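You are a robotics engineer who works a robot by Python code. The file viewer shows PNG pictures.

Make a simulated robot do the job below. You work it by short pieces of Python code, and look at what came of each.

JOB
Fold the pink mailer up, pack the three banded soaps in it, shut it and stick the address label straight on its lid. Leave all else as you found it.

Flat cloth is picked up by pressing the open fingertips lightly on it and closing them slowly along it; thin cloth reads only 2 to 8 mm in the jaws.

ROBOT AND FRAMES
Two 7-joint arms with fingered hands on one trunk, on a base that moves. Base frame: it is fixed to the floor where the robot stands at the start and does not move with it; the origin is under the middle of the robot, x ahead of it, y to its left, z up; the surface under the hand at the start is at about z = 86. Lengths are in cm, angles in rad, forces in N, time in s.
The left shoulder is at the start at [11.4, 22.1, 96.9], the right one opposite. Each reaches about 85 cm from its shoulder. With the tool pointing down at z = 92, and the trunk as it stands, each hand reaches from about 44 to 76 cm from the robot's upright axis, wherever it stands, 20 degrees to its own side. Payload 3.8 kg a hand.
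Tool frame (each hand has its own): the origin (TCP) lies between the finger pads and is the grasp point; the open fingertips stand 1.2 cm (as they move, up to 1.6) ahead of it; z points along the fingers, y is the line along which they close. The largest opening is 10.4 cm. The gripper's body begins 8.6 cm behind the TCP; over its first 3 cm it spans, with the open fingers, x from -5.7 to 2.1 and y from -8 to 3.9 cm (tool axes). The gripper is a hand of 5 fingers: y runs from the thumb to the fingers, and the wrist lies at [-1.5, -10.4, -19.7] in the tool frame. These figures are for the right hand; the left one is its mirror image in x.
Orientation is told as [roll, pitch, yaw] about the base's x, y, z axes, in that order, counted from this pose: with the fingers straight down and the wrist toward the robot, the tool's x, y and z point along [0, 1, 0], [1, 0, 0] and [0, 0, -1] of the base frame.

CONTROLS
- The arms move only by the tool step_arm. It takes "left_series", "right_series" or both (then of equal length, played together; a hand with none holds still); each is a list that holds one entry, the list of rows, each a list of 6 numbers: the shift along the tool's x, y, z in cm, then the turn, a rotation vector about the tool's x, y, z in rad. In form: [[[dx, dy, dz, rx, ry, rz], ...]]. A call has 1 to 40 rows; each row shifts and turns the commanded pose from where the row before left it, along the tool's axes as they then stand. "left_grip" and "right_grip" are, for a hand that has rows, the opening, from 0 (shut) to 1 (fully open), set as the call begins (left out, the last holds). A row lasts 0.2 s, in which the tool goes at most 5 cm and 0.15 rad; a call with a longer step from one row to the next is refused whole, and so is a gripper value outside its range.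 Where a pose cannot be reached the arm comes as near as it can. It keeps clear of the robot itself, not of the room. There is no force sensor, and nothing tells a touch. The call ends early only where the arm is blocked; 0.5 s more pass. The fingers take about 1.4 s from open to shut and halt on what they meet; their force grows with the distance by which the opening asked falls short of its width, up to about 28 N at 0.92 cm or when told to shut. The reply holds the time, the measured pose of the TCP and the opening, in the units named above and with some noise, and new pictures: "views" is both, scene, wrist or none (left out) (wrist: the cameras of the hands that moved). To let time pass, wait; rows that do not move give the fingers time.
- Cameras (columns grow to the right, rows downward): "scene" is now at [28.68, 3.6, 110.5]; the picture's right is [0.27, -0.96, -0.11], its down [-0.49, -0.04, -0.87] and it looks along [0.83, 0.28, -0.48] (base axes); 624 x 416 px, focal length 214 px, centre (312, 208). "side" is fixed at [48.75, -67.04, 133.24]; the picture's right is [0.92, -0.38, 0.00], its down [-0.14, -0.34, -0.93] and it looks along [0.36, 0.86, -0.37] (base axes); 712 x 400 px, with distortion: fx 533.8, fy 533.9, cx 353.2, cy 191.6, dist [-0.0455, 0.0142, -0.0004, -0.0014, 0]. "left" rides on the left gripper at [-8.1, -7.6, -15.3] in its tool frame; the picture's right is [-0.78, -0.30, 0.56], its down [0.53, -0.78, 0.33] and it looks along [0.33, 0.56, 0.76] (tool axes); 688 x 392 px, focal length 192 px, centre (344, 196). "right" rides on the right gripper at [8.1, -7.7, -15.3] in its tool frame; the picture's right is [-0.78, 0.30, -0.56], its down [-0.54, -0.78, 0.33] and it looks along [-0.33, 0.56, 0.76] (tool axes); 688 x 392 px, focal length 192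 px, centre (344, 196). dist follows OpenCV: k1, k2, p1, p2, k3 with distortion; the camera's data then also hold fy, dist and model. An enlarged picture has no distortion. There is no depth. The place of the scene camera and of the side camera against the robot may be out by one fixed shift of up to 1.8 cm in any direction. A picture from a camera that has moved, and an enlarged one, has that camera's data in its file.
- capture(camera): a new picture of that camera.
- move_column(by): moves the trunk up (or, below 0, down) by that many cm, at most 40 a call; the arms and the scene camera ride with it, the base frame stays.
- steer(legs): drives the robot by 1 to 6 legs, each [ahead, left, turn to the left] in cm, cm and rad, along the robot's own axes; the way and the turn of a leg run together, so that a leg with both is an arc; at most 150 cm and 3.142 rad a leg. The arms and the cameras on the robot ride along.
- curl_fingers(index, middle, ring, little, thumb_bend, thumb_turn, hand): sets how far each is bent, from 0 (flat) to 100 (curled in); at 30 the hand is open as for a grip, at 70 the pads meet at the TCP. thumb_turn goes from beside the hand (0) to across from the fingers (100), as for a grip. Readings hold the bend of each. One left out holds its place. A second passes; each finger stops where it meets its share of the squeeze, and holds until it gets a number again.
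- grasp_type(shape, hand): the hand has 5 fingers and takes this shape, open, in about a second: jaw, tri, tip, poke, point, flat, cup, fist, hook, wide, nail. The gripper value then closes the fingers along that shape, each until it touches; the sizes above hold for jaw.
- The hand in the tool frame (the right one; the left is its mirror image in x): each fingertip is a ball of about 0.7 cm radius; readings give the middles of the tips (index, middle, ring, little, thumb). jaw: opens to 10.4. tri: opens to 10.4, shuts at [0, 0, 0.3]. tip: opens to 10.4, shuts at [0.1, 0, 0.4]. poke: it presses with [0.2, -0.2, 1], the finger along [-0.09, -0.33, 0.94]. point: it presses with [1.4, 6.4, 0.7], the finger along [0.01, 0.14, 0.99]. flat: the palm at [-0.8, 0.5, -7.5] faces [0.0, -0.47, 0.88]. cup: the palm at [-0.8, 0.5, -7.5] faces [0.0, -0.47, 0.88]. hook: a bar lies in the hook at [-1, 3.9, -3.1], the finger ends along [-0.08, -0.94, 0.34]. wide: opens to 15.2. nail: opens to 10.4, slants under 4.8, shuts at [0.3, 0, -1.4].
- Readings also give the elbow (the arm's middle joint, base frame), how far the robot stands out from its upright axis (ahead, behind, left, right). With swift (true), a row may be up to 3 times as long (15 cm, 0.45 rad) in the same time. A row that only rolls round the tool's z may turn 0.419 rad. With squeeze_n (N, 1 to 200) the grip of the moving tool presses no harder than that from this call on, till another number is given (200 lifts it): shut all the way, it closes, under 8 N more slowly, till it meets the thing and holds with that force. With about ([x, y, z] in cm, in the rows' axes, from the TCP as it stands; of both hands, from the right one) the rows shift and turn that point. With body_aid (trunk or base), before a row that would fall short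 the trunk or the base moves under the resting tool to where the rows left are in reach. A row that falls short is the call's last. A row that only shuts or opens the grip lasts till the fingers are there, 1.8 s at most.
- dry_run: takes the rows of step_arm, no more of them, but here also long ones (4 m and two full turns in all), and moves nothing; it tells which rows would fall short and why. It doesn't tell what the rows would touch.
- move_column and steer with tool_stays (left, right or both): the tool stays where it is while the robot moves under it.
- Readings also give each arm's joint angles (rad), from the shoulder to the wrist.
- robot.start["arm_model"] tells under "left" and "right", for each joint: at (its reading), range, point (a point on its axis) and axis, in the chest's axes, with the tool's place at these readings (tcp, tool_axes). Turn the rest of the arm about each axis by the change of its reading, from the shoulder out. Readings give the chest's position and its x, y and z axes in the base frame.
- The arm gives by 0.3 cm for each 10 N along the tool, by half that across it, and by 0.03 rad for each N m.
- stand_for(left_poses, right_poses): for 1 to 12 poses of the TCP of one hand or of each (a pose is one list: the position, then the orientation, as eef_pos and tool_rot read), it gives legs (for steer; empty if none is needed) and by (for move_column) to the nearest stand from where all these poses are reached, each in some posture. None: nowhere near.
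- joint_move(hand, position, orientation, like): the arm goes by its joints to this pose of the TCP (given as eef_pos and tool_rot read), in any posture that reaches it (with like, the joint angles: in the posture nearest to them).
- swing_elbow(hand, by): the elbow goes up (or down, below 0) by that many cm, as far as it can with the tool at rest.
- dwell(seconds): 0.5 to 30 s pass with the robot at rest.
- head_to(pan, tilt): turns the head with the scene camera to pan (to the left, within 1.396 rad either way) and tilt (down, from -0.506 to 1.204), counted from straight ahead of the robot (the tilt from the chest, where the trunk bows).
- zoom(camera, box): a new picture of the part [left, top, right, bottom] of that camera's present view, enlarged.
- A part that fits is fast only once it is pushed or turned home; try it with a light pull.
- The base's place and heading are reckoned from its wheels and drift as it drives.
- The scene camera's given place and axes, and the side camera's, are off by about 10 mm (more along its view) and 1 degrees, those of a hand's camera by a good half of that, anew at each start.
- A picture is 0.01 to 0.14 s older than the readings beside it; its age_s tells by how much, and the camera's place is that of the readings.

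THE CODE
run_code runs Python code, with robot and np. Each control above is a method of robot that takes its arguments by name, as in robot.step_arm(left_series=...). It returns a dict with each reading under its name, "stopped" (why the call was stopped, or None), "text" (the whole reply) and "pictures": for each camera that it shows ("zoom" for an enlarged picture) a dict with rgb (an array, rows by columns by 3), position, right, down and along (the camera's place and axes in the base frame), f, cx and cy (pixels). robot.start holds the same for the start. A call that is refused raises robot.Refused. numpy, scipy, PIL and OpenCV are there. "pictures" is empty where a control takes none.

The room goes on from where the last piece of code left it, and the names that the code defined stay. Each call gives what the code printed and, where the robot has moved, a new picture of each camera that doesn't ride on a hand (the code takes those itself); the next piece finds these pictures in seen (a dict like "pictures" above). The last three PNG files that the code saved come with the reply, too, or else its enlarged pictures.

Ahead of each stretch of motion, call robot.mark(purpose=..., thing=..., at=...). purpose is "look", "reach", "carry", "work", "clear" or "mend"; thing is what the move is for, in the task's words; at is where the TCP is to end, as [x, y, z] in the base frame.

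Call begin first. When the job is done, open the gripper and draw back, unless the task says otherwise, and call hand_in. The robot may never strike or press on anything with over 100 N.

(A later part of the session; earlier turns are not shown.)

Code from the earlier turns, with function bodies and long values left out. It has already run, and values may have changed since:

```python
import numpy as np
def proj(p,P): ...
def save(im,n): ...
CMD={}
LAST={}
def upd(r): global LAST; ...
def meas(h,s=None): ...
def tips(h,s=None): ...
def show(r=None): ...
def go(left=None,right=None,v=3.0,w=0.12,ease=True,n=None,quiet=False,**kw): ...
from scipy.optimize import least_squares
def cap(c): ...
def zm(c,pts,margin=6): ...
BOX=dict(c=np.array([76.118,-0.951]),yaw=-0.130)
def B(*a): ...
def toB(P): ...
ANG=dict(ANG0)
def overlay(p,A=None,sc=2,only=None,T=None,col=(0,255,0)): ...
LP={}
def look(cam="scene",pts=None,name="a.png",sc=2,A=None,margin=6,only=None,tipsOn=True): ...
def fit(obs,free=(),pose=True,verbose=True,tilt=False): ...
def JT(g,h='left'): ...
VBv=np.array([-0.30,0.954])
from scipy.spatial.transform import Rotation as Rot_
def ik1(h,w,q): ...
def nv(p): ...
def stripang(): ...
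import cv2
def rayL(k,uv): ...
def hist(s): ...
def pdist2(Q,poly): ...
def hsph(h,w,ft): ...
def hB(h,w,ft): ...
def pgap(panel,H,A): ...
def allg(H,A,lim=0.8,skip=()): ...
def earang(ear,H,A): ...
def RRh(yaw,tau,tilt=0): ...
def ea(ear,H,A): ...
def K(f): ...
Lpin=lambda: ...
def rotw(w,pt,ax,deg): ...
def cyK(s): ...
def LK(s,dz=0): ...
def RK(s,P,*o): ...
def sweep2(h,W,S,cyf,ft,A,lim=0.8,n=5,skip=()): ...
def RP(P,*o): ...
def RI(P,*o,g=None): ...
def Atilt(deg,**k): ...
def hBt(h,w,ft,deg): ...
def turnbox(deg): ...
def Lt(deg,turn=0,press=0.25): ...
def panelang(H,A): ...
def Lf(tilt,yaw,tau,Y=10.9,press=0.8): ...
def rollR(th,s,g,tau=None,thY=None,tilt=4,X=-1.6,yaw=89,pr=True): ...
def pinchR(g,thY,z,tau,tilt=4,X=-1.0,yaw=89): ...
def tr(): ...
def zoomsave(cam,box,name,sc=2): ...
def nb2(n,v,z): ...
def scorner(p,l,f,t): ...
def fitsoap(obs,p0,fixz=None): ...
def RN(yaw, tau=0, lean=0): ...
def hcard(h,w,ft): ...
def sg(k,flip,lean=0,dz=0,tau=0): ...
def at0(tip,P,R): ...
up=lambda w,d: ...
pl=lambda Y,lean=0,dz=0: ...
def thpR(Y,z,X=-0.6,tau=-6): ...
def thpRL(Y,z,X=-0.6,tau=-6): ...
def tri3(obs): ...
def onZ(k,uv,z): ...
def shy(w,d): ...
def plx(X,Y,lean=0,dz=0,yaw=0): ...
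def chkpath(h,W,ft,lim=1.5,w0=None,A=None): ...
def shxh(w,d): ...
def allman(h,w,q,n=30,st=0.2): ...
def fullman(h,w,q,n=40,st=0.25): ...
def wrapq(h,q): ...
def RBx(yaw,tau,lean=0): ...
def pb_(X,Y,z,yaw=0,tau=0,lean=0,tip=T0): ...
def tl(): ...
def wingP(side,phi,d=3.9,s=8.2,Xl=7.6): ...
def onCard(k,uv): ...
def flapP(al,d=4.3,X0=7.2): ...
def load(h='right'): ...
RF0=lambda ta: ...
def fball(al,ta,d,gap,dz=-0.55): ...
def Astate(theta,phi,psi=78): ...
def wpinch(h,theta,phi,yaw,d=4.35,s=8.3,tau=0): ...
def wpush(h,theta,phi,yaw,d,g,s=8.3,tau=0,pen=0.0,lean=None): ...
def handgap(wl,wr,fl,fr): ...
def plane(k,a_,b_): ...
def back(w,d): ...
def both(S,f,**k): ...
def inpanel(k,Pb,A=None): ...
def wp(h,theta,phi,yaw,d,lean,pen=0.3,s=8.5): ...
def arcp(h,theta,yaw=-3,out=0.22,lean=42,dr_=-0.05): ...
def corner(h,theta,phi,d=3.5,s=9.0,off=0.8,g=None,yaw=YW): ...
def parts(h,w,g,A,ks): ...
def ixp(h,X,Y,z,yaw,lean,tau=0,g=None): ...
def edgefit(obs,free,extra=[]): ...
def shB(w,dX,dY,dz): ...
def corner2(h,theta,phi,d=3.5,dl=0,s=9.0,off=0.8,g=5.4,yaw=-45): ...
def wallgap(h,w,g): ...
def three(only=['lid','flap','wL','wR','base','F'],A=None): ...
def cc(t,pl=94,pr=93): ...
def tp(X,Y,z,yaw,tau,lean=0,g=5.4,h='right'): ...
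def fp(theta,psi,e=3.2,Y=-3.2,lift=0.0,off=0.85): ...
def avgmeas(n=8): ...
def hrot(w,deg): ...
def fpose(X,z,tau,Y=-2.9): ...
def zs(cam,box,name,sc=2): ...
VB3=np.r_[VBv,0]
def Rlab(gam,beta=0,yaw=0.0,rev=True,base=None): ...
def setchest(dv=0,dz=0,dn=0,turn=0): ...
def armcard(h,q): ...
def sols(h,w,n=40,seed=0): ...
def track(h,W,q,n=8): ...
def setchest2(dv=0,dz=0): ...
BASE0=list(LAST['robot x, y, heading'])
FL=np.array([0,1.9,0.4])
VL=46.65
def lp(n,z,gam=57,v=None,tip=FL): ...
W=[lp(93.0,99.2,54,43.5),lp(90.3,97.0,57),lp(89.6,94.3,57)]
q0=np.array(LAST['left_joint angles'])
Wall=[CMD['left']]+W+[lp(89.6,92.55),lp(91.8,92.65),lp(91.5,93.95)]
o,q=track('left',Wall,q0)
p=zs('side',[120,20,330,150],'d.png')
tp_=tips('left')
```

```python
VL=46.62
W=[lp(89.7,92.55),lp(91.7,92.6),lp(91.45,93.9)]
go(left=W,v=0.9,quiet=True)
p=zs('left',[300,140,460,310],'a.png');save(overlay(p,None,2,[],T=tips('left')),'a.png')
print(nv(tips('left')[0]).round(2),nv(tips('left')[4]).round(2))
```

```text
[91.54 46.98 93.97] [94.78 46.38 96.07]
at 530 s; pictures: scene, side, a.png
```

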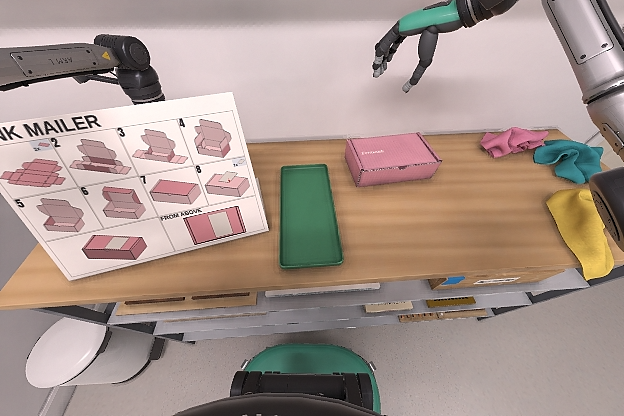

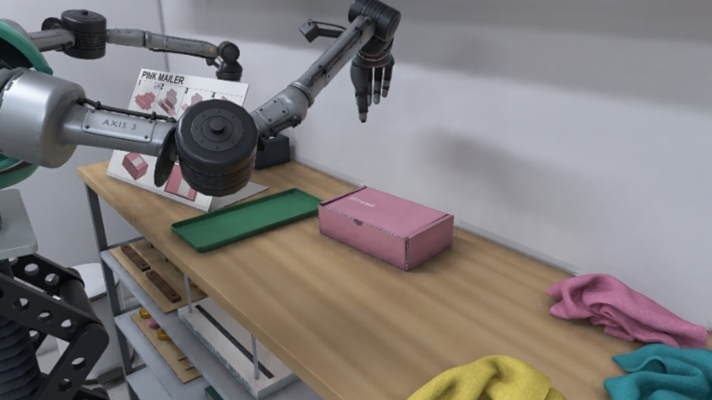

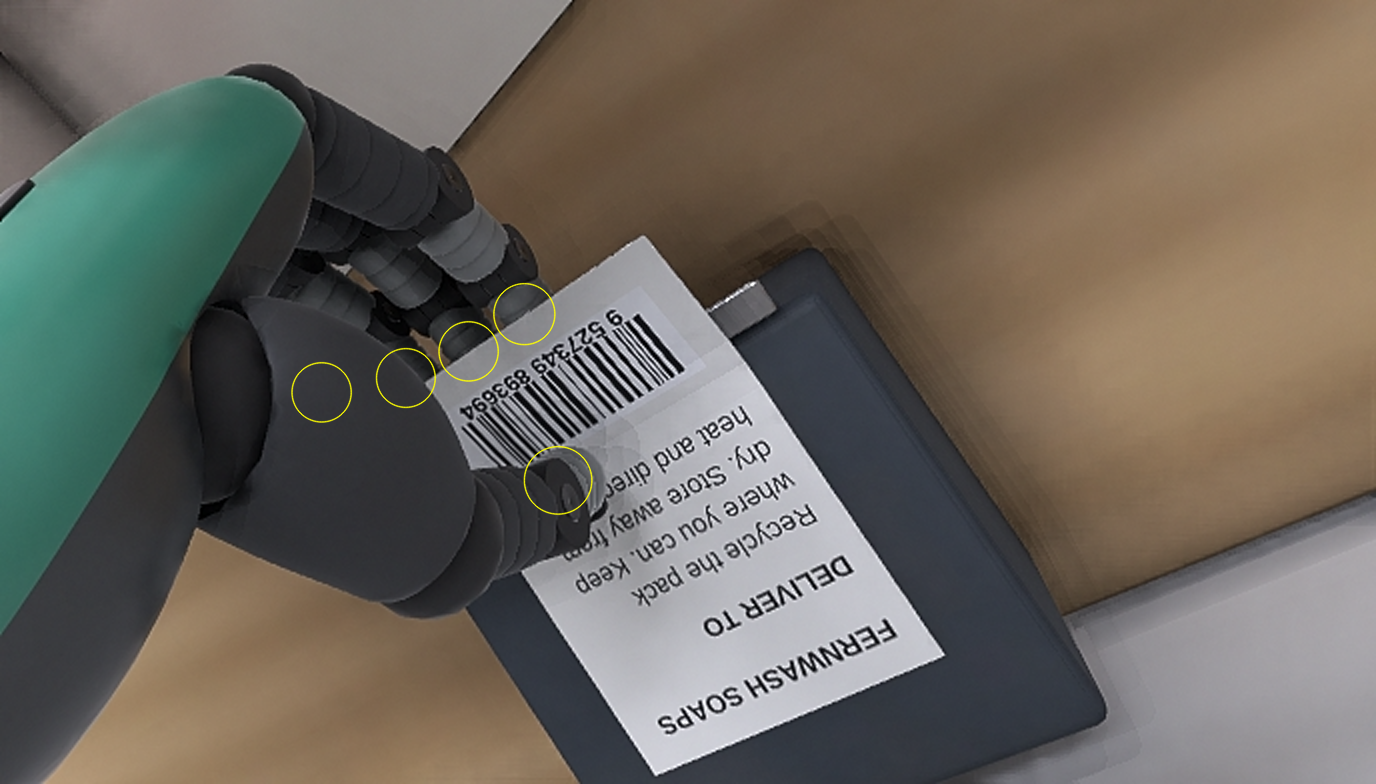

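```python
print([nv(onZ('a',uv,93.6))[:2].round(2).tolist() for uv in [(745,360),(946,656),(655,776),(757,281)]])
p_,d_=rayL('a',(644,236));t_=(50.5-nv(p_)[1])/(d_[:2]@VBv);print(nv(p_+t_*d_).round(2))
p=zs('left',[345,180,415,240],'b.png')
```

```text
[[95.02, 50.55], [102.59, 50.59], [102.59, 43.08], [93.7, 51.71]]
[91.55 50.5  94.93]
at 530 s; pictures: b.png
```

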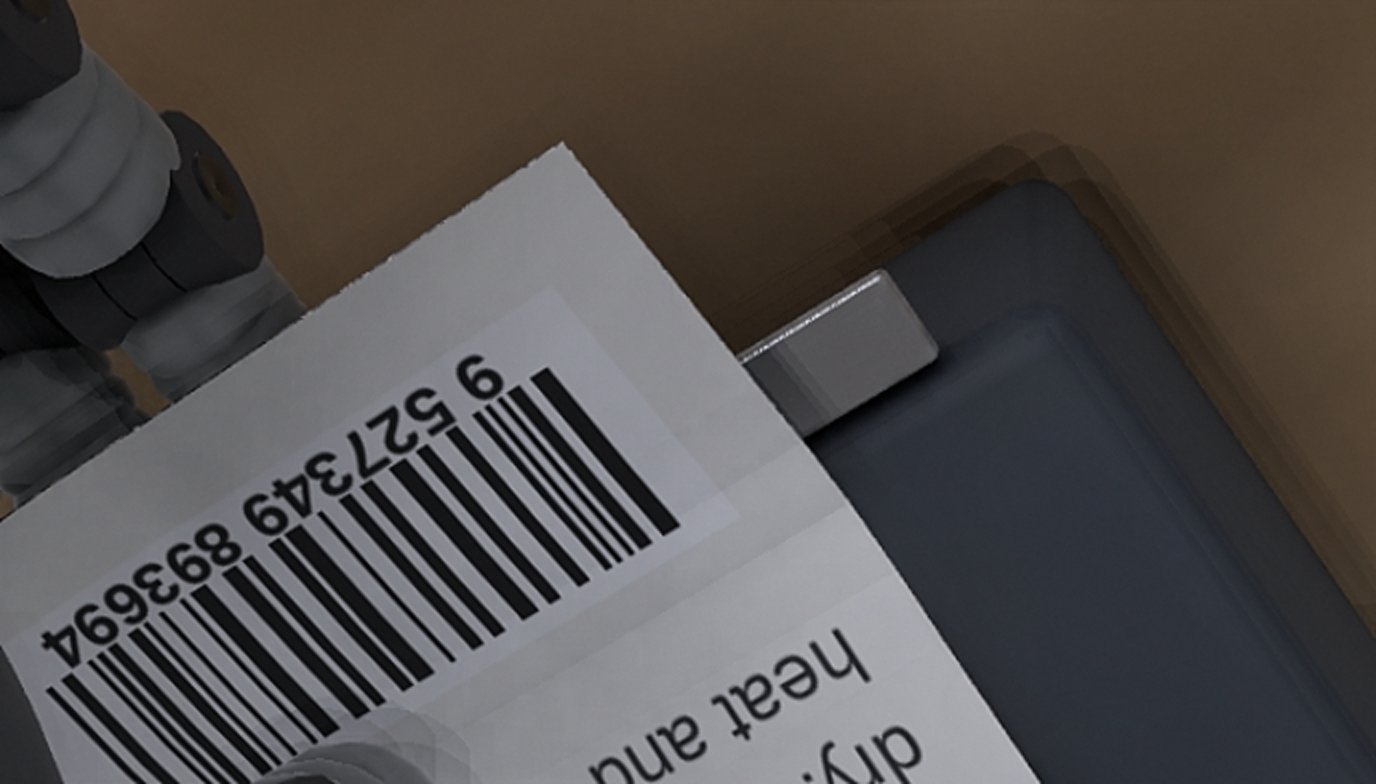

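```python
robot.mark(purpose='reach',thing='pinch the free end of the address label',at=list(map(float,CMD['left'][0])))
r=upd(robot.step_arm(left_series=[[[0,0,0,0,0,0]]],left_grip=0,squeeze_n=15));show()
p=zs('left',[300,140,460,310],'a.png')
pm,Rm=meas('left');print(((tips('left')-pm)@Rm).round(2))
```

```text
t 531.6 stopped: None
left [74.77, 72.08, 95.31] [-0.006, 0.579, -2.829] err [ 0.2  -0.25  0.04] gap 0.01 bend [70.0, 71.0, 72.0, 72.0, 70.0, 100.0] elbow [40.7, 69.11, 123.31] q [1.74, 0.7, -1.92, 1.02, -1.34, 1.44, 0.38]
right [88.65, 21.08, 111.52] [0.004, -0.203, 1.16] err [ 0.05 -0.2  -0.14] gap 5.38 bend [49.0, 50.0, 49.0, 49.0, 50.0, 100.0] elbow [57.46, -5.2, 114.97] q [1.26, 0.6, -0.64, 1.21, 1.44, -1.35, -0.57]
[[-0.73  0.32  0.41]
 [ 1.11  0.37  0.46]
 [ 2.85 -0.06  0.04]
 [ 4.2   0.16 -1.31]
 [-0.03 -0.73  0.18]]
at 532 s; pictures: scene, side, a.png
```

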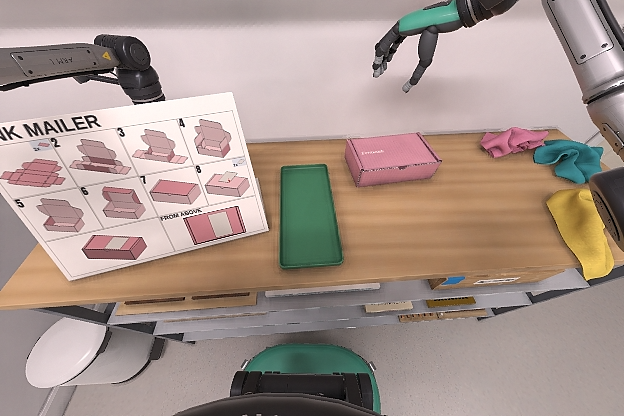

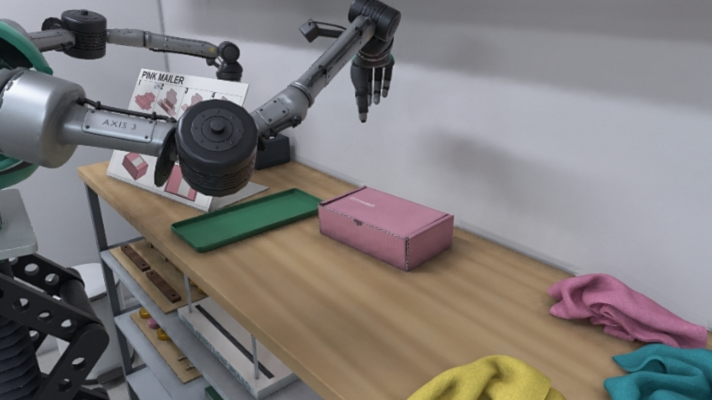

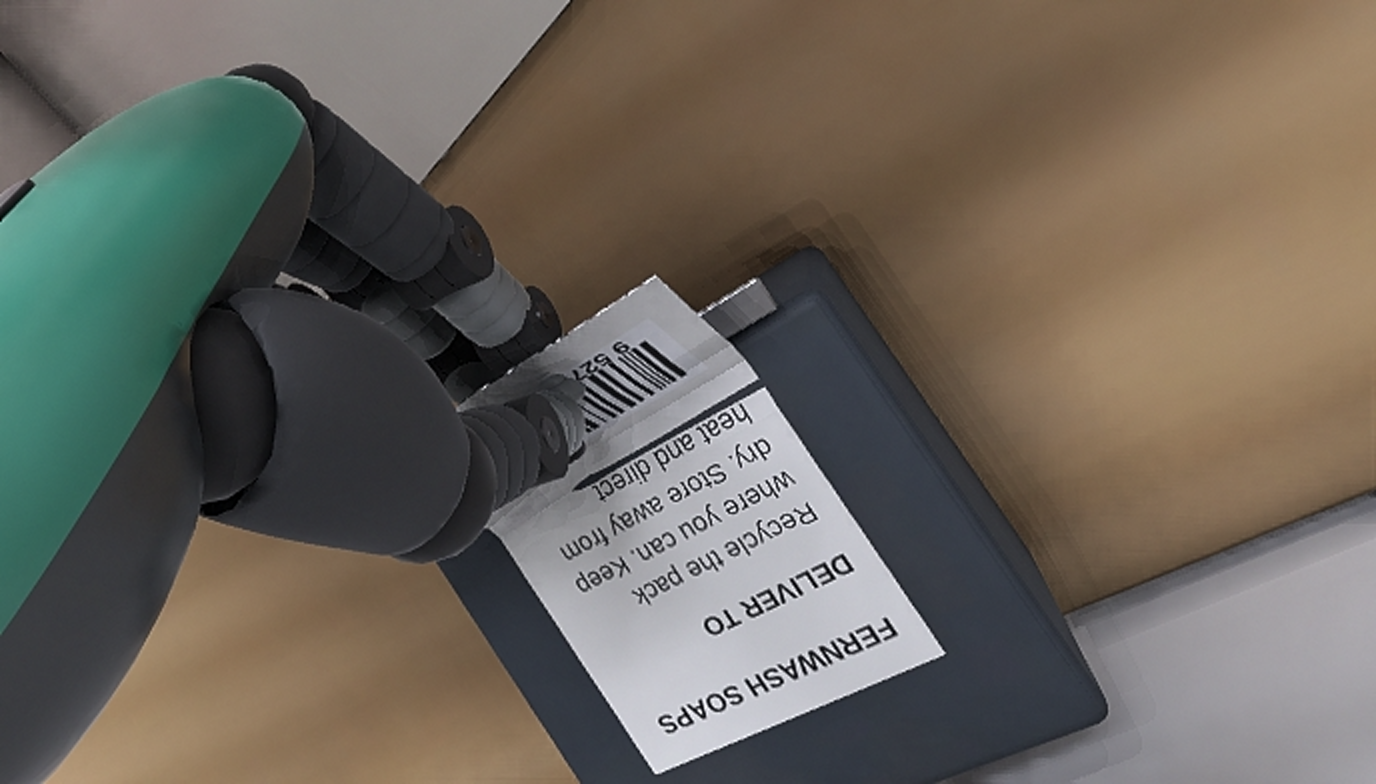

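```python
def lt(n,z,gam=55,v=None): return (nb2(n,VL if v is None else v,z),Rlab(gam,yaw=0.5))
print(nv(CMD['left'][0]).round(2))
W=[lt(93.1,96.6,55),lt(93.8,98.6,52)]
robot.mark(purpose='carry',thing='address label, peeled off the dispenser',at=list(map(float,nb2(96,VL,106))))
go(left=W,v=0.8,quiet=True)
p=zs('left',[300,140,460,310],'a.png');show()
```

```text
[92.84 46.64 95.27]
t 533.1 stopped: None
left [75.48, 72.43, 98.68] [0.0, 0.66, -2.826] err [-0.02 -0.19  0.08] gap 0.01 bend [71.0, 71.0, 72.0, 72.0, 69.0, 100.0] elbow [39.32, 69.89, 124.73] q [1.8, 0.75, -1.9, 1.1, -1.37, 1.42, 0.41]
right [88.63, 21.1, 111.53] [0.004, -0.203, 1.16] err [ 0.03 -0.18 -0.13] gap 5.38 bend [49.0, 50.0, 49.0, 49.0, 50.0, 100.0] elbow [57.46, -5.2, 114.97] q [1.26, 0.6, -0.64, 1.21, 1.44, -1.35, -0.57]
at 533 s; pictures: scene, side, a.png
```

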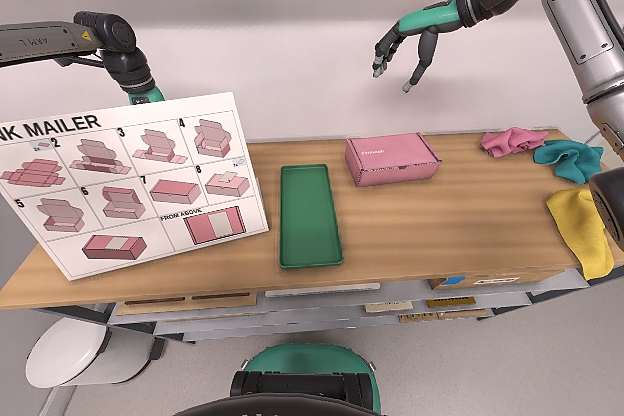

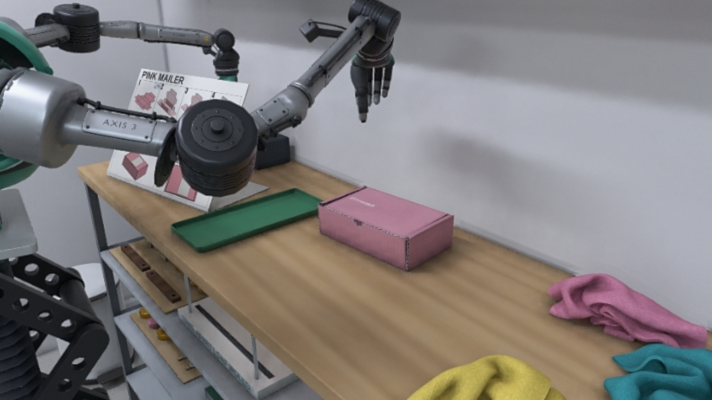

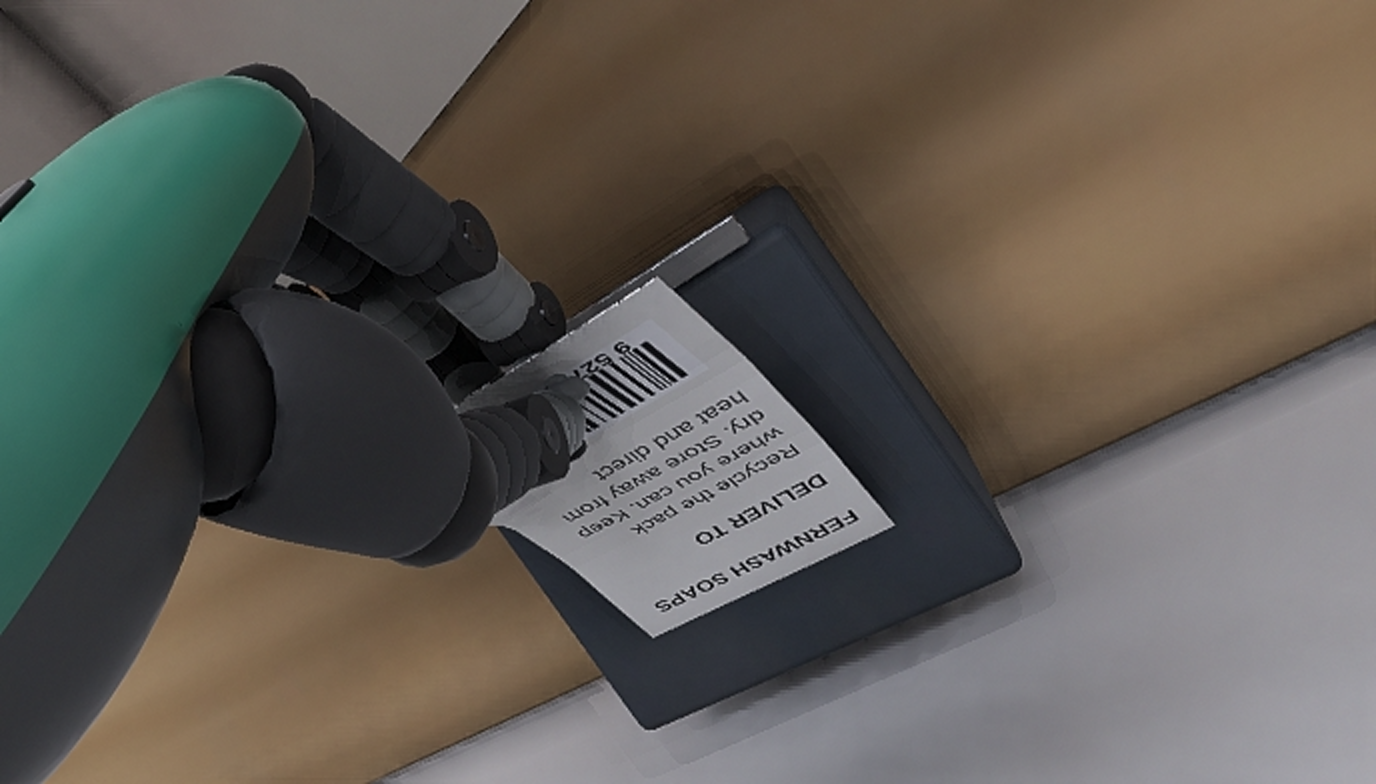

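```python
print([nv(onZ('a',uv,93.6))[:2].round(2).tolist() for uv in [(894,526),(653,637)]])
W=[lt(95.3,101.8,50),lt(96.8,105,49),lt(97.5,107,48,45.5)]
o,q=track('left',[CMD['left']]+W,np.array(LAST['left_joint angles']));print(*o[-1])
go(left=W,v=1.3,quiet=True)
p=zs('left',[300,140,460,310],'a.png');show()
```

```text
[[102.51, 50.58], [102.43, 43.11]]
[1.89, 0.63, -1.86, 0.91, -1.36, 1.51, 0.34] card 9.8 lim 0.5 el [60.0, 52.0, 127.0] 
t 535.9 stopped: None
left [79.41, 72.65, 107.11] [-0.004, 0.734, -2.829] err [ 0.05 -0.01  0.11] gap 0.01 bend [71.0, 71.0, 72.0, 72.0, 69.0, 100.0] elbow [41.84, 67.51, 127.91] q [1.91, 0.62, -1.89, 0.9, -1.33, 1.5, 0.34]
right [88.63, 21.09, 111.53] [0.004, -0.203, 1.16] err [ 0.03 -0.19 -0.13] gap 5.38 bend [49.0, 50.0, 49.0, 49.0, 50.0, 100.0] elbow [57.51, -5.27, 114.63] q [1.26, 0.6, -0.64, 1.21, 1.44, -1.36, -0.57]
at 536 s; pictures: scene, side, a.png
```

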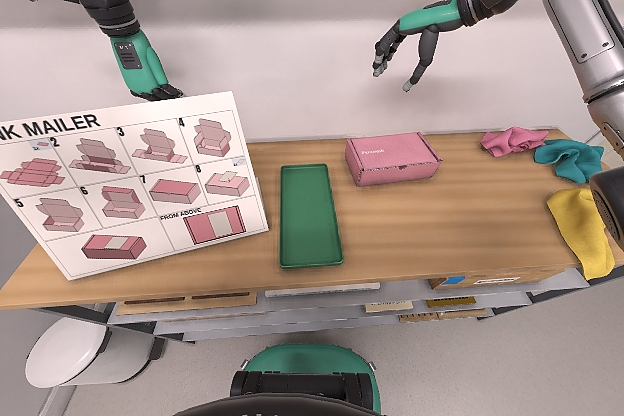

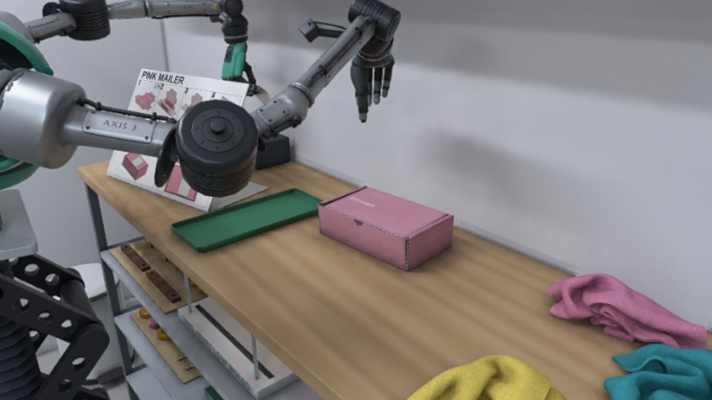

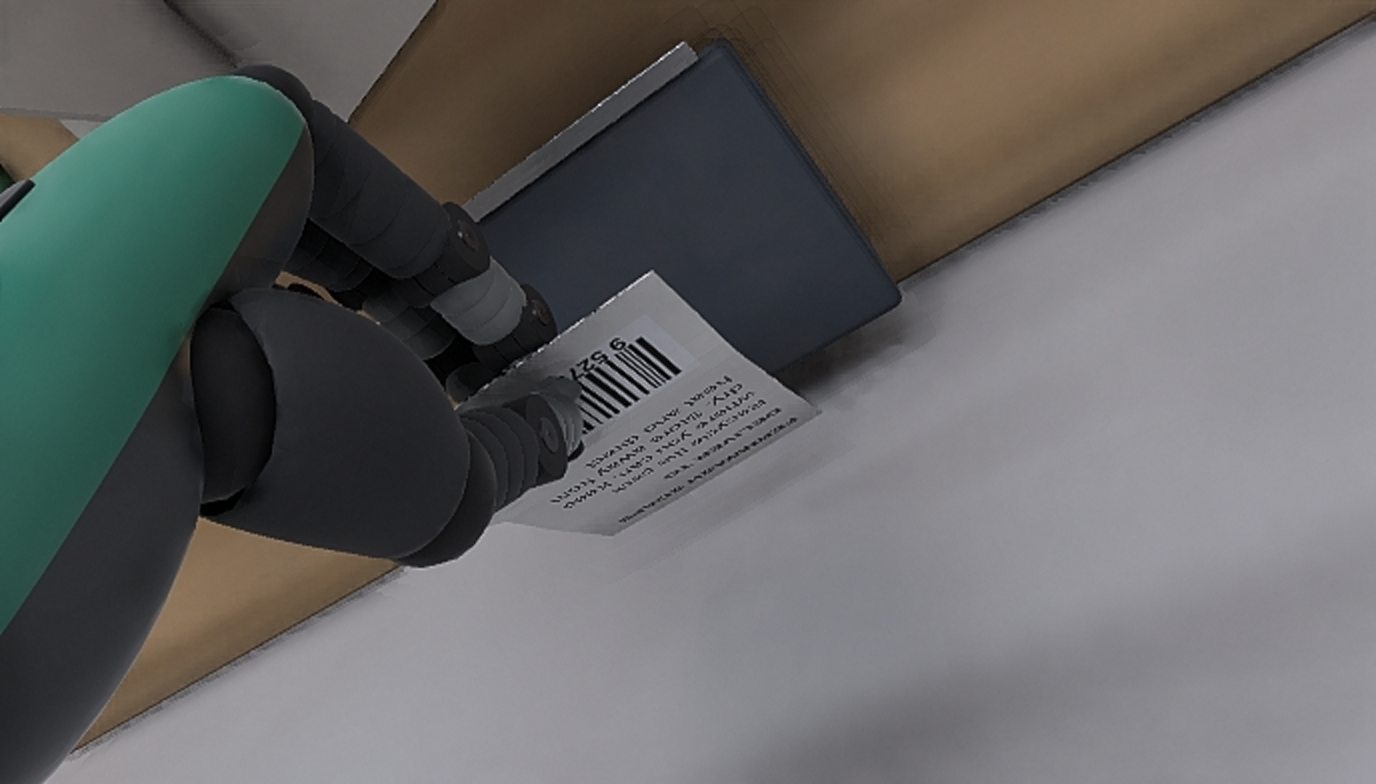

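```python
pa,sc=LP['a'];pm,Rm=CMD['left']
def ray_t(uv,L='a'):
    p_,d_=rayL(L,uv);return p_,d_
def labpts(x,S,w):
    "x: tool-frame pose of near segment (3 rot, 3 pos of near-edge centre), bends; S: (s along, y left)"
    Rr=Rot_.from_rotvec(x[:3]).as_matrix();out=[]
    for s_,y_ in S:
        P=np.zeros(3);ang=0;s0=0
        for s1,b_ in zip((3.81,7.62,11.43),(0,x[6],x[7])):
            ang+=b_;d_=np.clip(s_-s0,0,s1-s0);P=P+d_*np.array([0,np.sin(ang),np.cos(ang)]);s0=s1
        out.append(w[0]+w[1]@(x[3:6]+Rr@(P+np.array([-y_,0,0]))))
    return np.array(out)
ob=[((653,270),(0,3.785)),((821,412),(11.43,3.785)),((612,535),(11.43,-3.785))]
ed=[((480,388),(0,3.785),(0,-3.785)),((570,328),(0,3.785),(0,-3.785)),((700,314),(0,3.785),(3.81,3.785)),((770,372),(3.81,3.785),(11.43,3.785)),((530,526),(3.81,-3.785),(11.43,-3.785))]
def f(x):
    o=[]
    for uv,s_ in ob: o+=list(proj(pa,labpts(x,[s_],CMD['left'])[0])*2-uv)
    for uv,s0,s1 in ed:
        U=[proj(pa,P_)*2 for P_ in labpts(x,[s0,s1],CMD['left'])];d_=(U[1]-U[0])/np.linalg.norm(U[1]-U[0]);o.append(np.cross(d_,np.array(uv)-U[0]))
    Rr=Rot_.from_rotvec(x[:3]).as_matrix();o.append(20*((np.array([0,-0.2,0.3])-x[3:6])@Rr[:,1]));o.append(30*(x[7]-0.3*x[6]))
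    return np.array(o)
s=least_squares(f,[0,0,0,0,0,-1.2,0,0]);print(np.degrees(s.x[[0,1,2,6,7]]).round(1),s.x[3:6].round(2),s.fun.round(1));XL=s.x
print([nv(P_).round(1).tolist() for P_ in labpts(XL,[(0,3.785),(0,-3.785),(11.43,3.785),(11.43,-3.785)],CMD['left'])])
print(min(hcard('left',(pm-d_*VB3,Rm),JT(0))[1] for d_ in range(0,30,2)))
CHs=list(LAST['chest position'])
LAST['chest position']=list(np.array(CHs)-28*VB3)
W=[(pm-28*VB3,Rm),(B(np.array([-3.,-2,14])),Rlab(30,base=BOX['yaw'])),(B(np.array([-4.2,-2,8.4])),Rlab(28,base=BOX['yaw']))]
o,q=track('left',W,np.array(LAST['left_joint angles']))
for x_,w in zip(o,W): print(*x_,handgap(w,(CMD['right'][0]-28*VB3,CMD['right'][1]),JT(0),JT(.5,'right')))
LAST['chest position']=CHs
```

```text
[11.2  1.7 -3.  12.3  3.7] [-0.23  0.08 -1.18] [ 0.6 -0.6  0.5 -1.1  0.1  0.9  0.9 -0.8 -0.4 -1.9  1.3  0.6  0. ]
[[96.6, 49.5, 107.6], [96.7, 41.9, 108.0], [104.4, 49.2, 99.4], [104.6, 41.6, 99.9]]
3.5
[1.91, 0.62, -1.89, 0.9, -1.33, 1.5, 0.34] card 12.3 lim 0.51 el [60.0, 24.0, 128.0]  (42.1, 'little')
[1.9, 0.21, -1.97, 1.44, -1.68, 1.19, 1.43] card 13.9 lim 0.6 el [63.0, 12.0, 128.0]  (15.2, 'wrist')
[1.83, 0.19, -2.05, 1.48, -1.81, 1.11, 1.57] card 24.2 lim 0.52 el [63.0, 12.0, 126.0]  (17.7, 'wrist')
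at 536 s; pictures: none, as the robot has not moved
```

```python
hd=LAST['robot x, y, heading'][2]
robot.mark(purpose='carry',thing='address label to the lid of the pink mailer',at=list(map(float,B(np.array([-4.2,-2,8.5])))))
r=upd(robot.steer(legs=[[float(-28*np.sin(hd-0.3047)),float(-28*np.cos(hd-0.3047)),0]]));print(r['stopped'],r['robot x, y, heading'],BASE0)
AM=avgmeas(6)
for h in AM: CMD[h]=AM[h]
print(nv(CMD['left'][0]).round(2))
LC=[(0,3.785),(3.81,3.785),(7.62,3.785),(11.43,3.785),(11.43,-3.785),(7.62,-3.785),(3.81,-3.785),(0,-3.785)]
def showlab(cam,name,pts=None,only=[],x=None,margin=10):
    W_=labpts(XL if x is None else x,LC,CMD['left']);p=zm(cam,W_ if pts is None else np.r_[W_,pts],margin);im=overlay(p,None,2,only)
    for P_ in W_: cv2.circle(im,tuple(int(v) for v in np.round(proj(p,P_)*2)),4,(0,0,255),1,cv2.LINE_AA)
    save(im,name);LP[name[0]]=(p,2);return p
showlab('scene','f.png');showlab('side','d.png')
p=look('scene',B([[-9,14,0],[-9,-14,0],[9,14,10],[9,-14,10]]),'c.png',2,only=['F','lid','base'],tipsOn=False)
```

```text
None [31.4, -1.61, 0.216] [30.81, -1.21, 0.223]
[ 97.63  16.81 107.12]
at 538 s; pictures: scene, side, f.png, d.png, c.png
```

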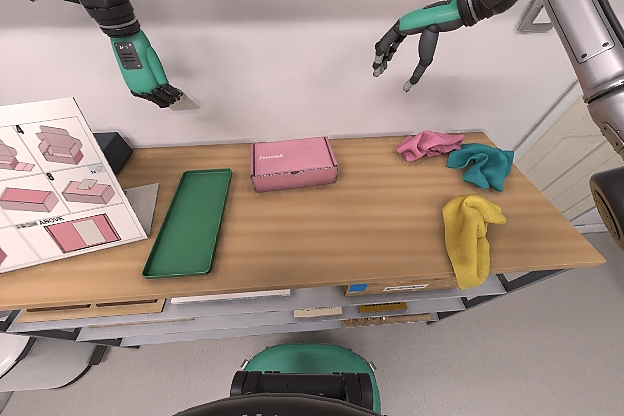

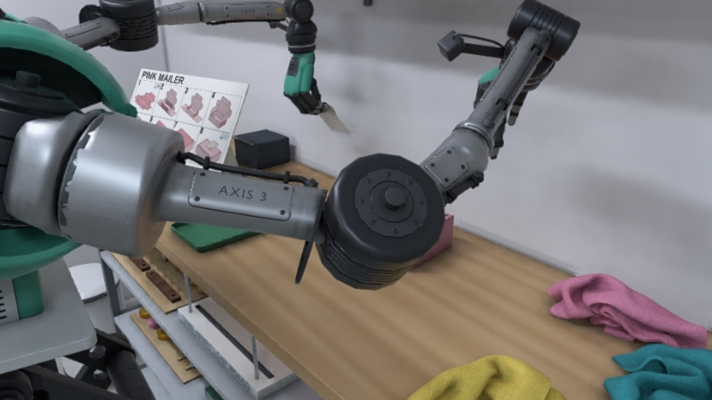

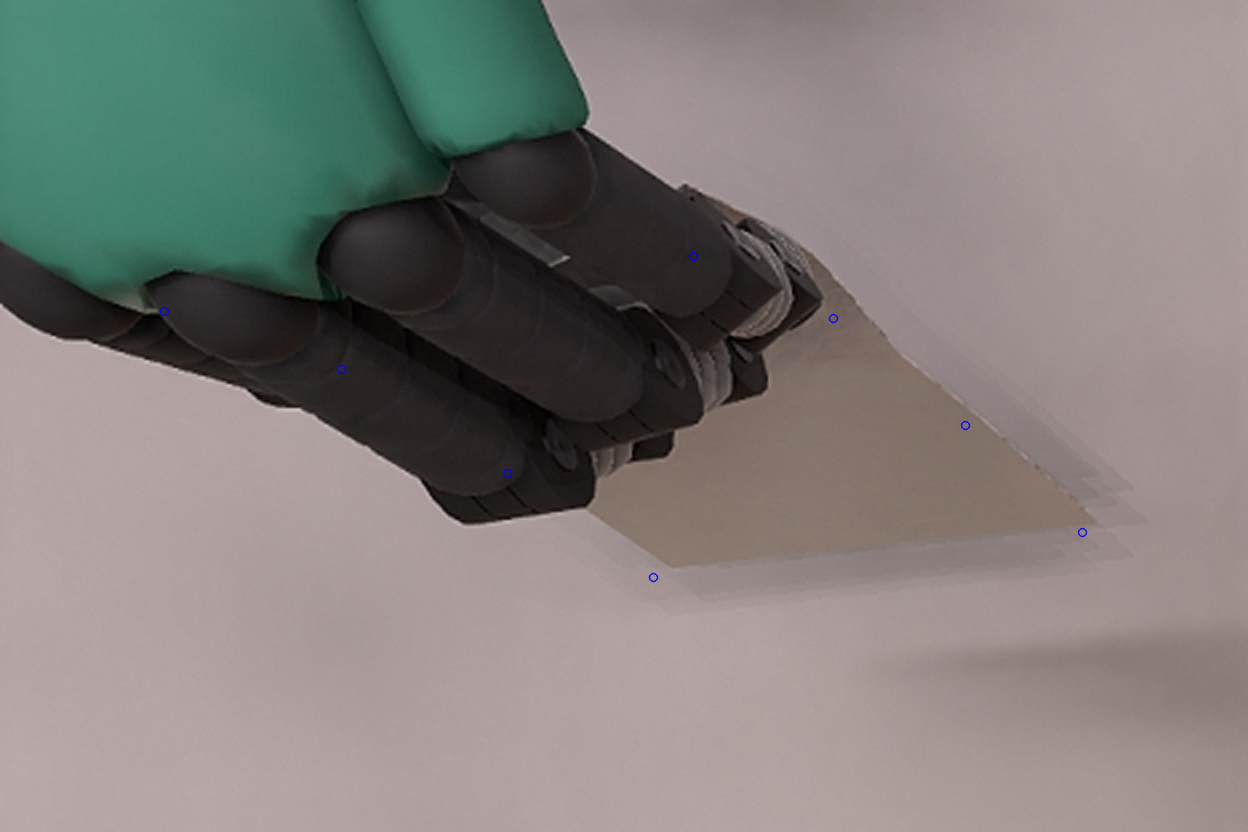

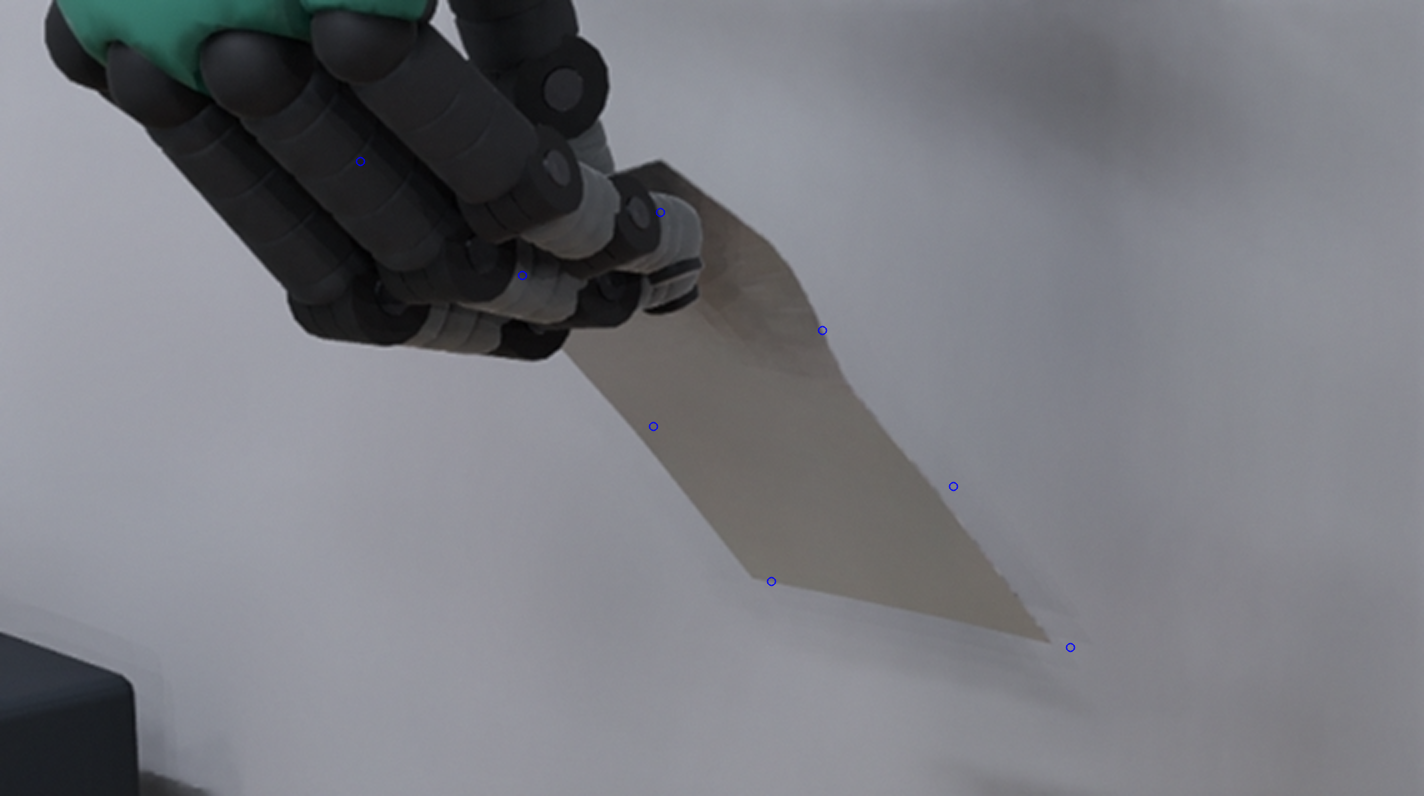

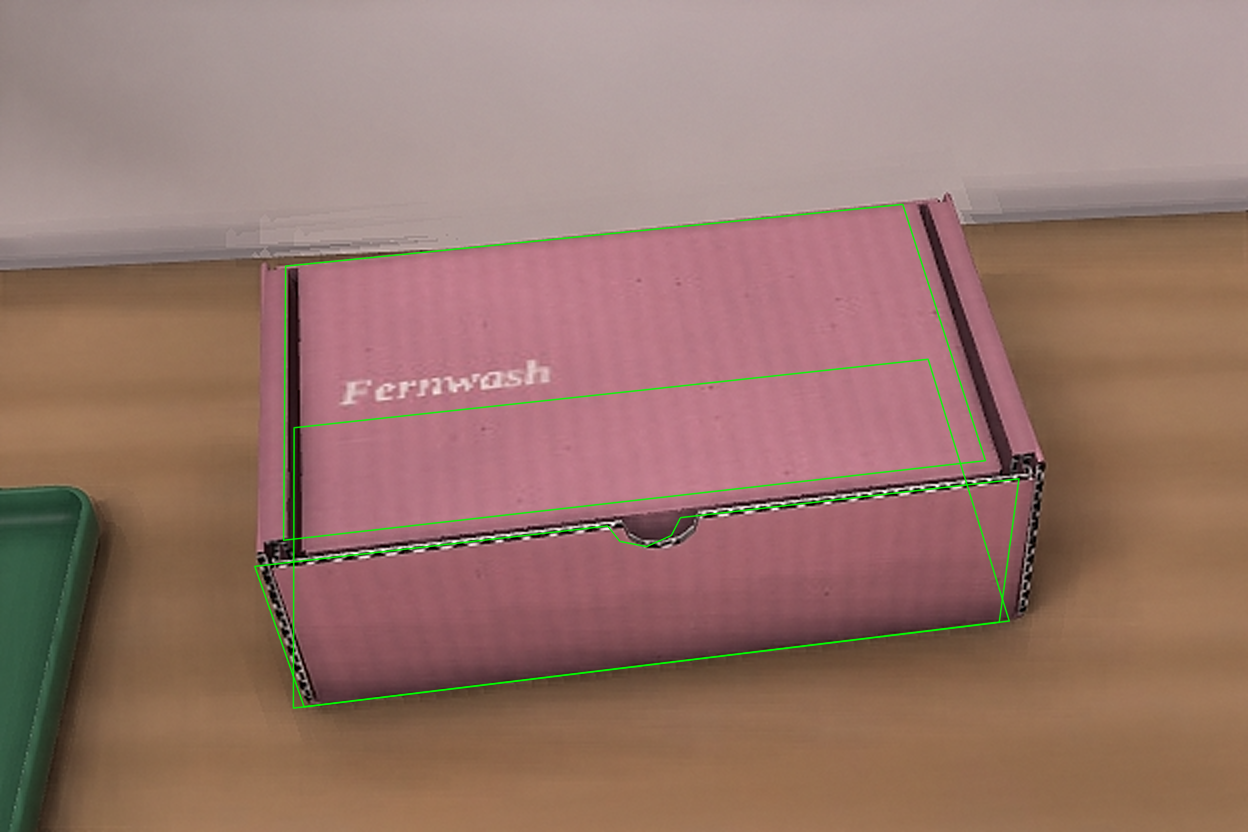

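```python
ANG.update(Astate(-2,88,88))
fit([('c',(306,705),'base',-6.62,11.33),('c',(1023,617),'base',-6.62,-11.33),('c',(269,563),'F',-13.1,11),('c',(1033,476),'F',-13.1,-11),('c',(299,267),'lid',13.1,10.2,-0.15),('c',(919,202),'lid',13.1,-10.2,-0.15),('c',(302,549),'lid',26,10.2,-0.15),('c',(1001,468),'lid',26,-10.2,-0.15)],free=('F','Bk'))
p=zs('left',[300,140,460,310],'a.png')
for nm,ua,uf,ud in [('FL',(821,412),(672,567),(753,578)),('FR',(612,535),(1099,523),(1052,643))]:
    X,e=tri3([('a',ua),('f',uf)]);print(nm,nv(X).round(2),e,((X-CMD['left'][0])@CMD['left'][1]).round(2));X,e=tri3([('d',ud),('f',uf)]);print(nv(X).round(2),e)
p=cap('right');LP['b']=(p,2);save(cv2.resize(p['rgb'],None,fx=2,fy=2,interpolation=cv2.INTER_CUBIC),'b.png')
```

```text
BOX [90.56 15.59] 0.3831 {'F': 86.7, 'Bk': 89.2} res [0.08 0.09 0.05 0.02 0.17 0.1  0.01 0.07]
FL [104.86  20.46  99.44] [0.19, 0.19] [-3.58 -0.23 10.57]
[103.52  19.56 100.11] [0.12, 0.12]
FR [104.98  12.89  99.79] [0.19, 0.19] [ 3.99 -0.57 10.33]
[103.76  12.23 100.44] [0.11, 0.11]
at 538 s; pictures: a.png, b.png
```

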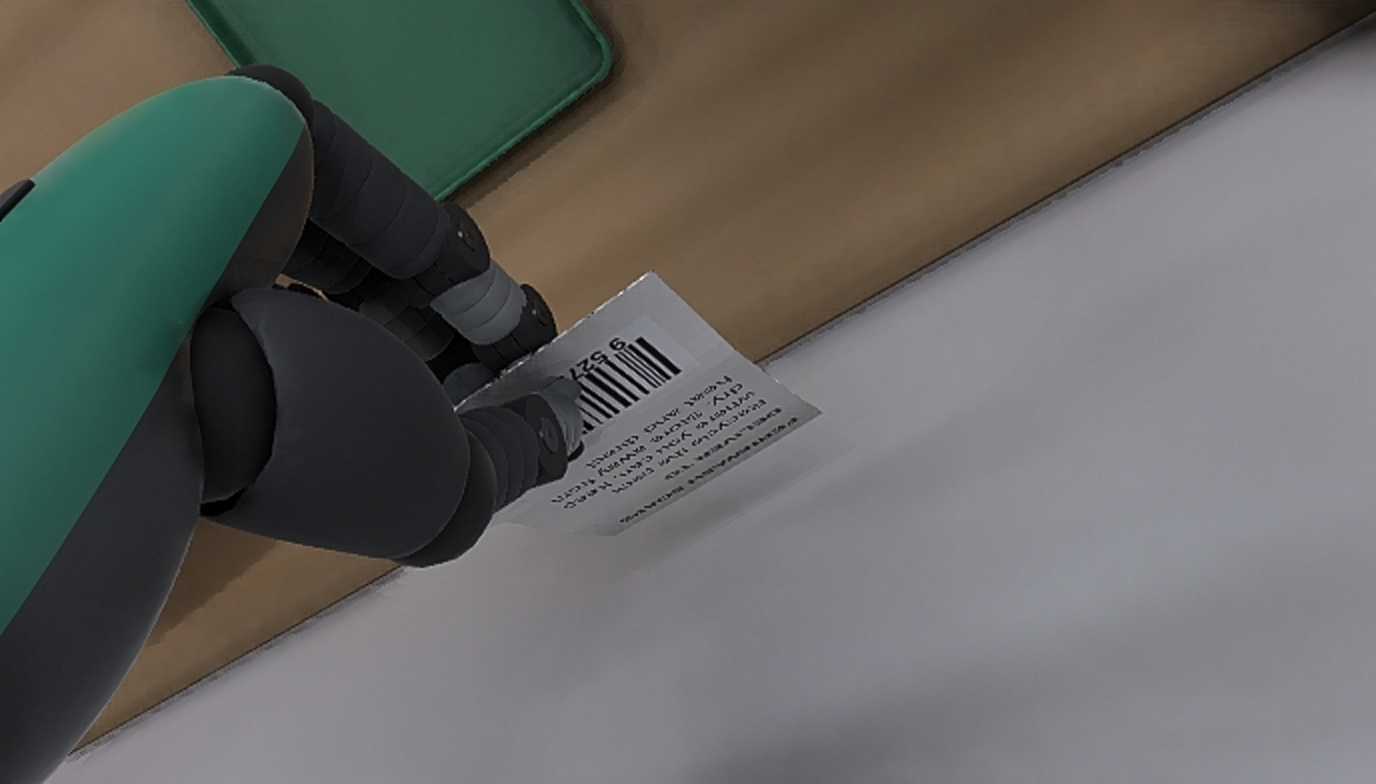

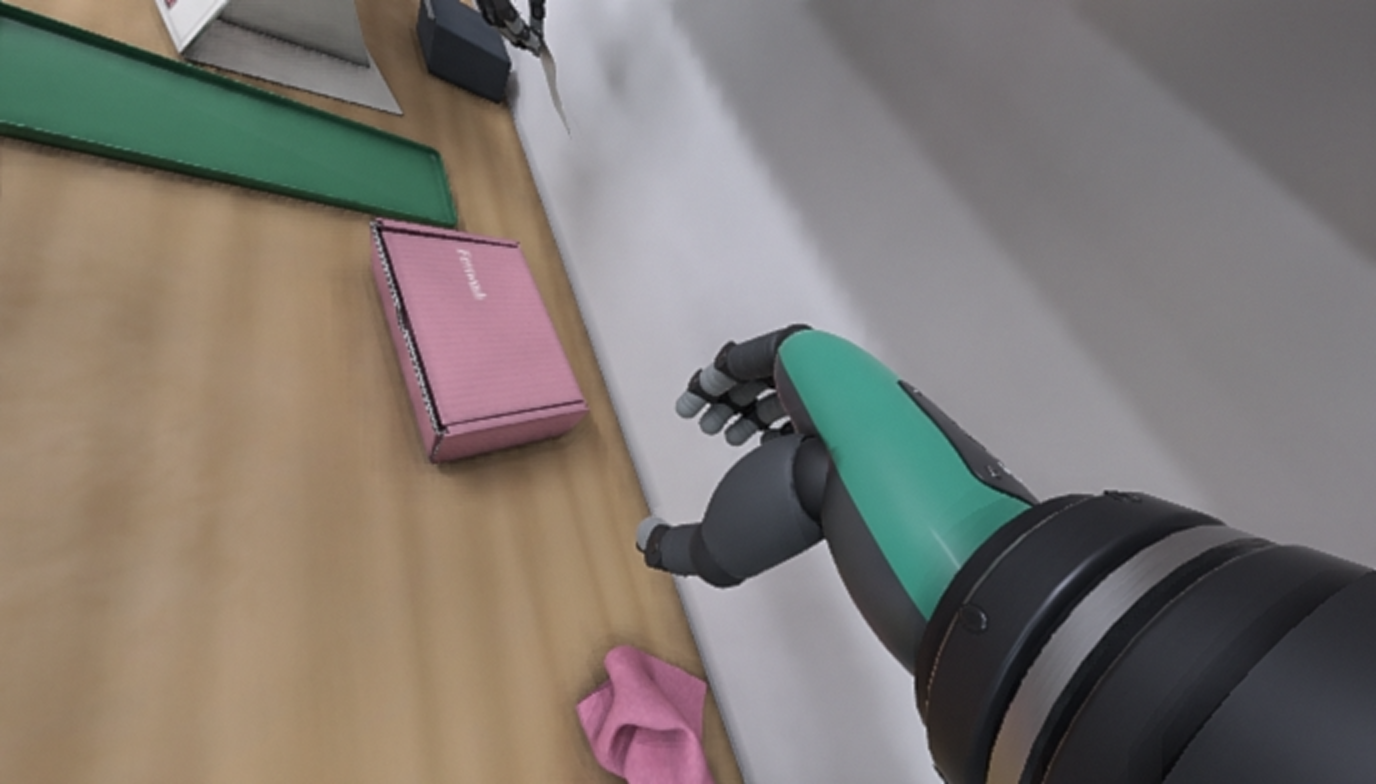

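```python
FAR=np.array([0.2,-0.3,10.35])
FLt=np.array([-3.58,-0.23,10.57]);FRt=np.array([3.99,-0.57,10.33])
ex=(FRt-FLt)/np.linalg.norm(FRt-FLt);ezz=np.array([0.0,-0.03,1]);ezz-=ex*(ezz@ex);ezz/=np.linalg.norm(ezz);RLT=np.c_[ex,np.cross(ezz,ex),ezz]
def lay(X,z,gam,Y=-2.0,yaw=0):
    R_=Rlab(gam,yaw=yaw,base=BOX['yaw'])@RLT.T;return at0(FAR,B(np.array([X,Y,z],float)),R_)
wl=lay(5.7,6.6,29);wl2=(B(np.array([-4.3,-1.8,8.6])),wl[1]);print(toB(wl[0]).round(2))
CH1=(list(LAST['chest position']),list(LAST['chest axes']))
b=LAST['robot x, y, heading'];hd=b[2]
LAST['chest position']=[b[0]+3.3*np.cos(hd),b[1]+3.3*np.sin(hd),110.2];LAST['chest axes']=Rot_.from_euler('yz',[0.205,hd]).as_matrix().T.tolist()
o,q=track('left',[lay(5.7,9,29),wl,wl2,shB(wl2,-8,0,3)],np.array([1.9,0.2,-2,1.45,-1.7,1.2,1.4]))
for x_ in o: print(*x_)
print(allg(hB('left',wl2,JT(0)),ANG,2))
for yaw,tau,lean in [(60,20,0),(70,25,0),(70,25,10),(80,25,10),(60,30,0),(70,35,5),(50,35,0)]:
    w=pb_(4.0,-2,7.2,yaw,tau,lean,tip=JT(0,'right')[4]);q,e=ik1('right',w,np.array([1.66,0.8,-1.19,1.2,1.84,-1.08,-0.49]))
    print(yaw,tau,lean,handgap(wl2,w,JT(0),JT(0,'right')),q.round(2),round(e,3),toB(w[0]+JT(0,'right')@w[1].T)[:,2].round(1))
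LAST['chest position'],LAST['chest axes']=CH1
```

```text
[-3.35 -2.11 11.64]
[2.22, 0.26, -1.81, 1.55, -1.53, 1.46, 1.42] card 20.0 lim 0.54 el [65.0, 13.0, 121.0] 
[2.19, 0.26, -1.83, 1.57, -1.56, 1.43, 1.44] card 19.4 lim 0.58 el [66.0, 13.0, 120.0] 
[2.16, 0.27, -1.87, 1.63, -1.6, 1.39, 1.51] card 18.5 lim 0.62 el [66.0, 13.0, 119.0] 
[2.26, 0.3, -1.79, 1.87, -1.53, 1.47, 1.7] card 18.7 lim 0.54 el [65.0, 14.0, 122.0] 
{'F': (0.0, 'middle'), 'lid': (0.6, 'middle'), 'flap': (0.6, 'middle')}
60 20 0 (0.5, 'wrist') [ 1.56  0.4  -1.21  1.15  1.85 -0.9  -0.69] 0.0 [7.6 7.6 8.  9.2 7.2]
70 25 0 (3.7, 'palm') [ 1.52  0.34 -1.11  0.98  2.02 -1.04 -1.01] 0.0 [7.8 7.7 8.1 9.3 7.2]
70 25 10 (0.9, 'palm') [ 1.49  0.45 -1.15  1.22  1.89 -0.84 -0.93] 0.0 [ 7.7  7.9  8.6 10.   7.2]
80 25 10 (3.9, 'palm') [ 1.5   0.35 -1.1   1.02  2.02 -1.04 -1.19] 0.0 [ 7.7  7.9  8.6 10.   7.2]
60 30 0 (1.1, 'palm') [ 1.45  0.46 -1.12  1.23  1.94 -0.78 -0.82] 0.0 [7.9 7.8 8.2 9.4 7.2]
70 35 5 (3.2, 'palm') [ 1.39  0.43 -1.03  1.15  2.08 -0.87 -1.12] 0.0 [8.  8.  8.5 9.7 7.2]
50 35 0 (-1.6, 'palm') [ 1.41  0.57 -1.19  1.43  1.77 -0.51 -0.55] 0.0 [8.  8.  8.3 9.4 7.2]
at 538 s; pictures: none, as the robot has not moved
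```

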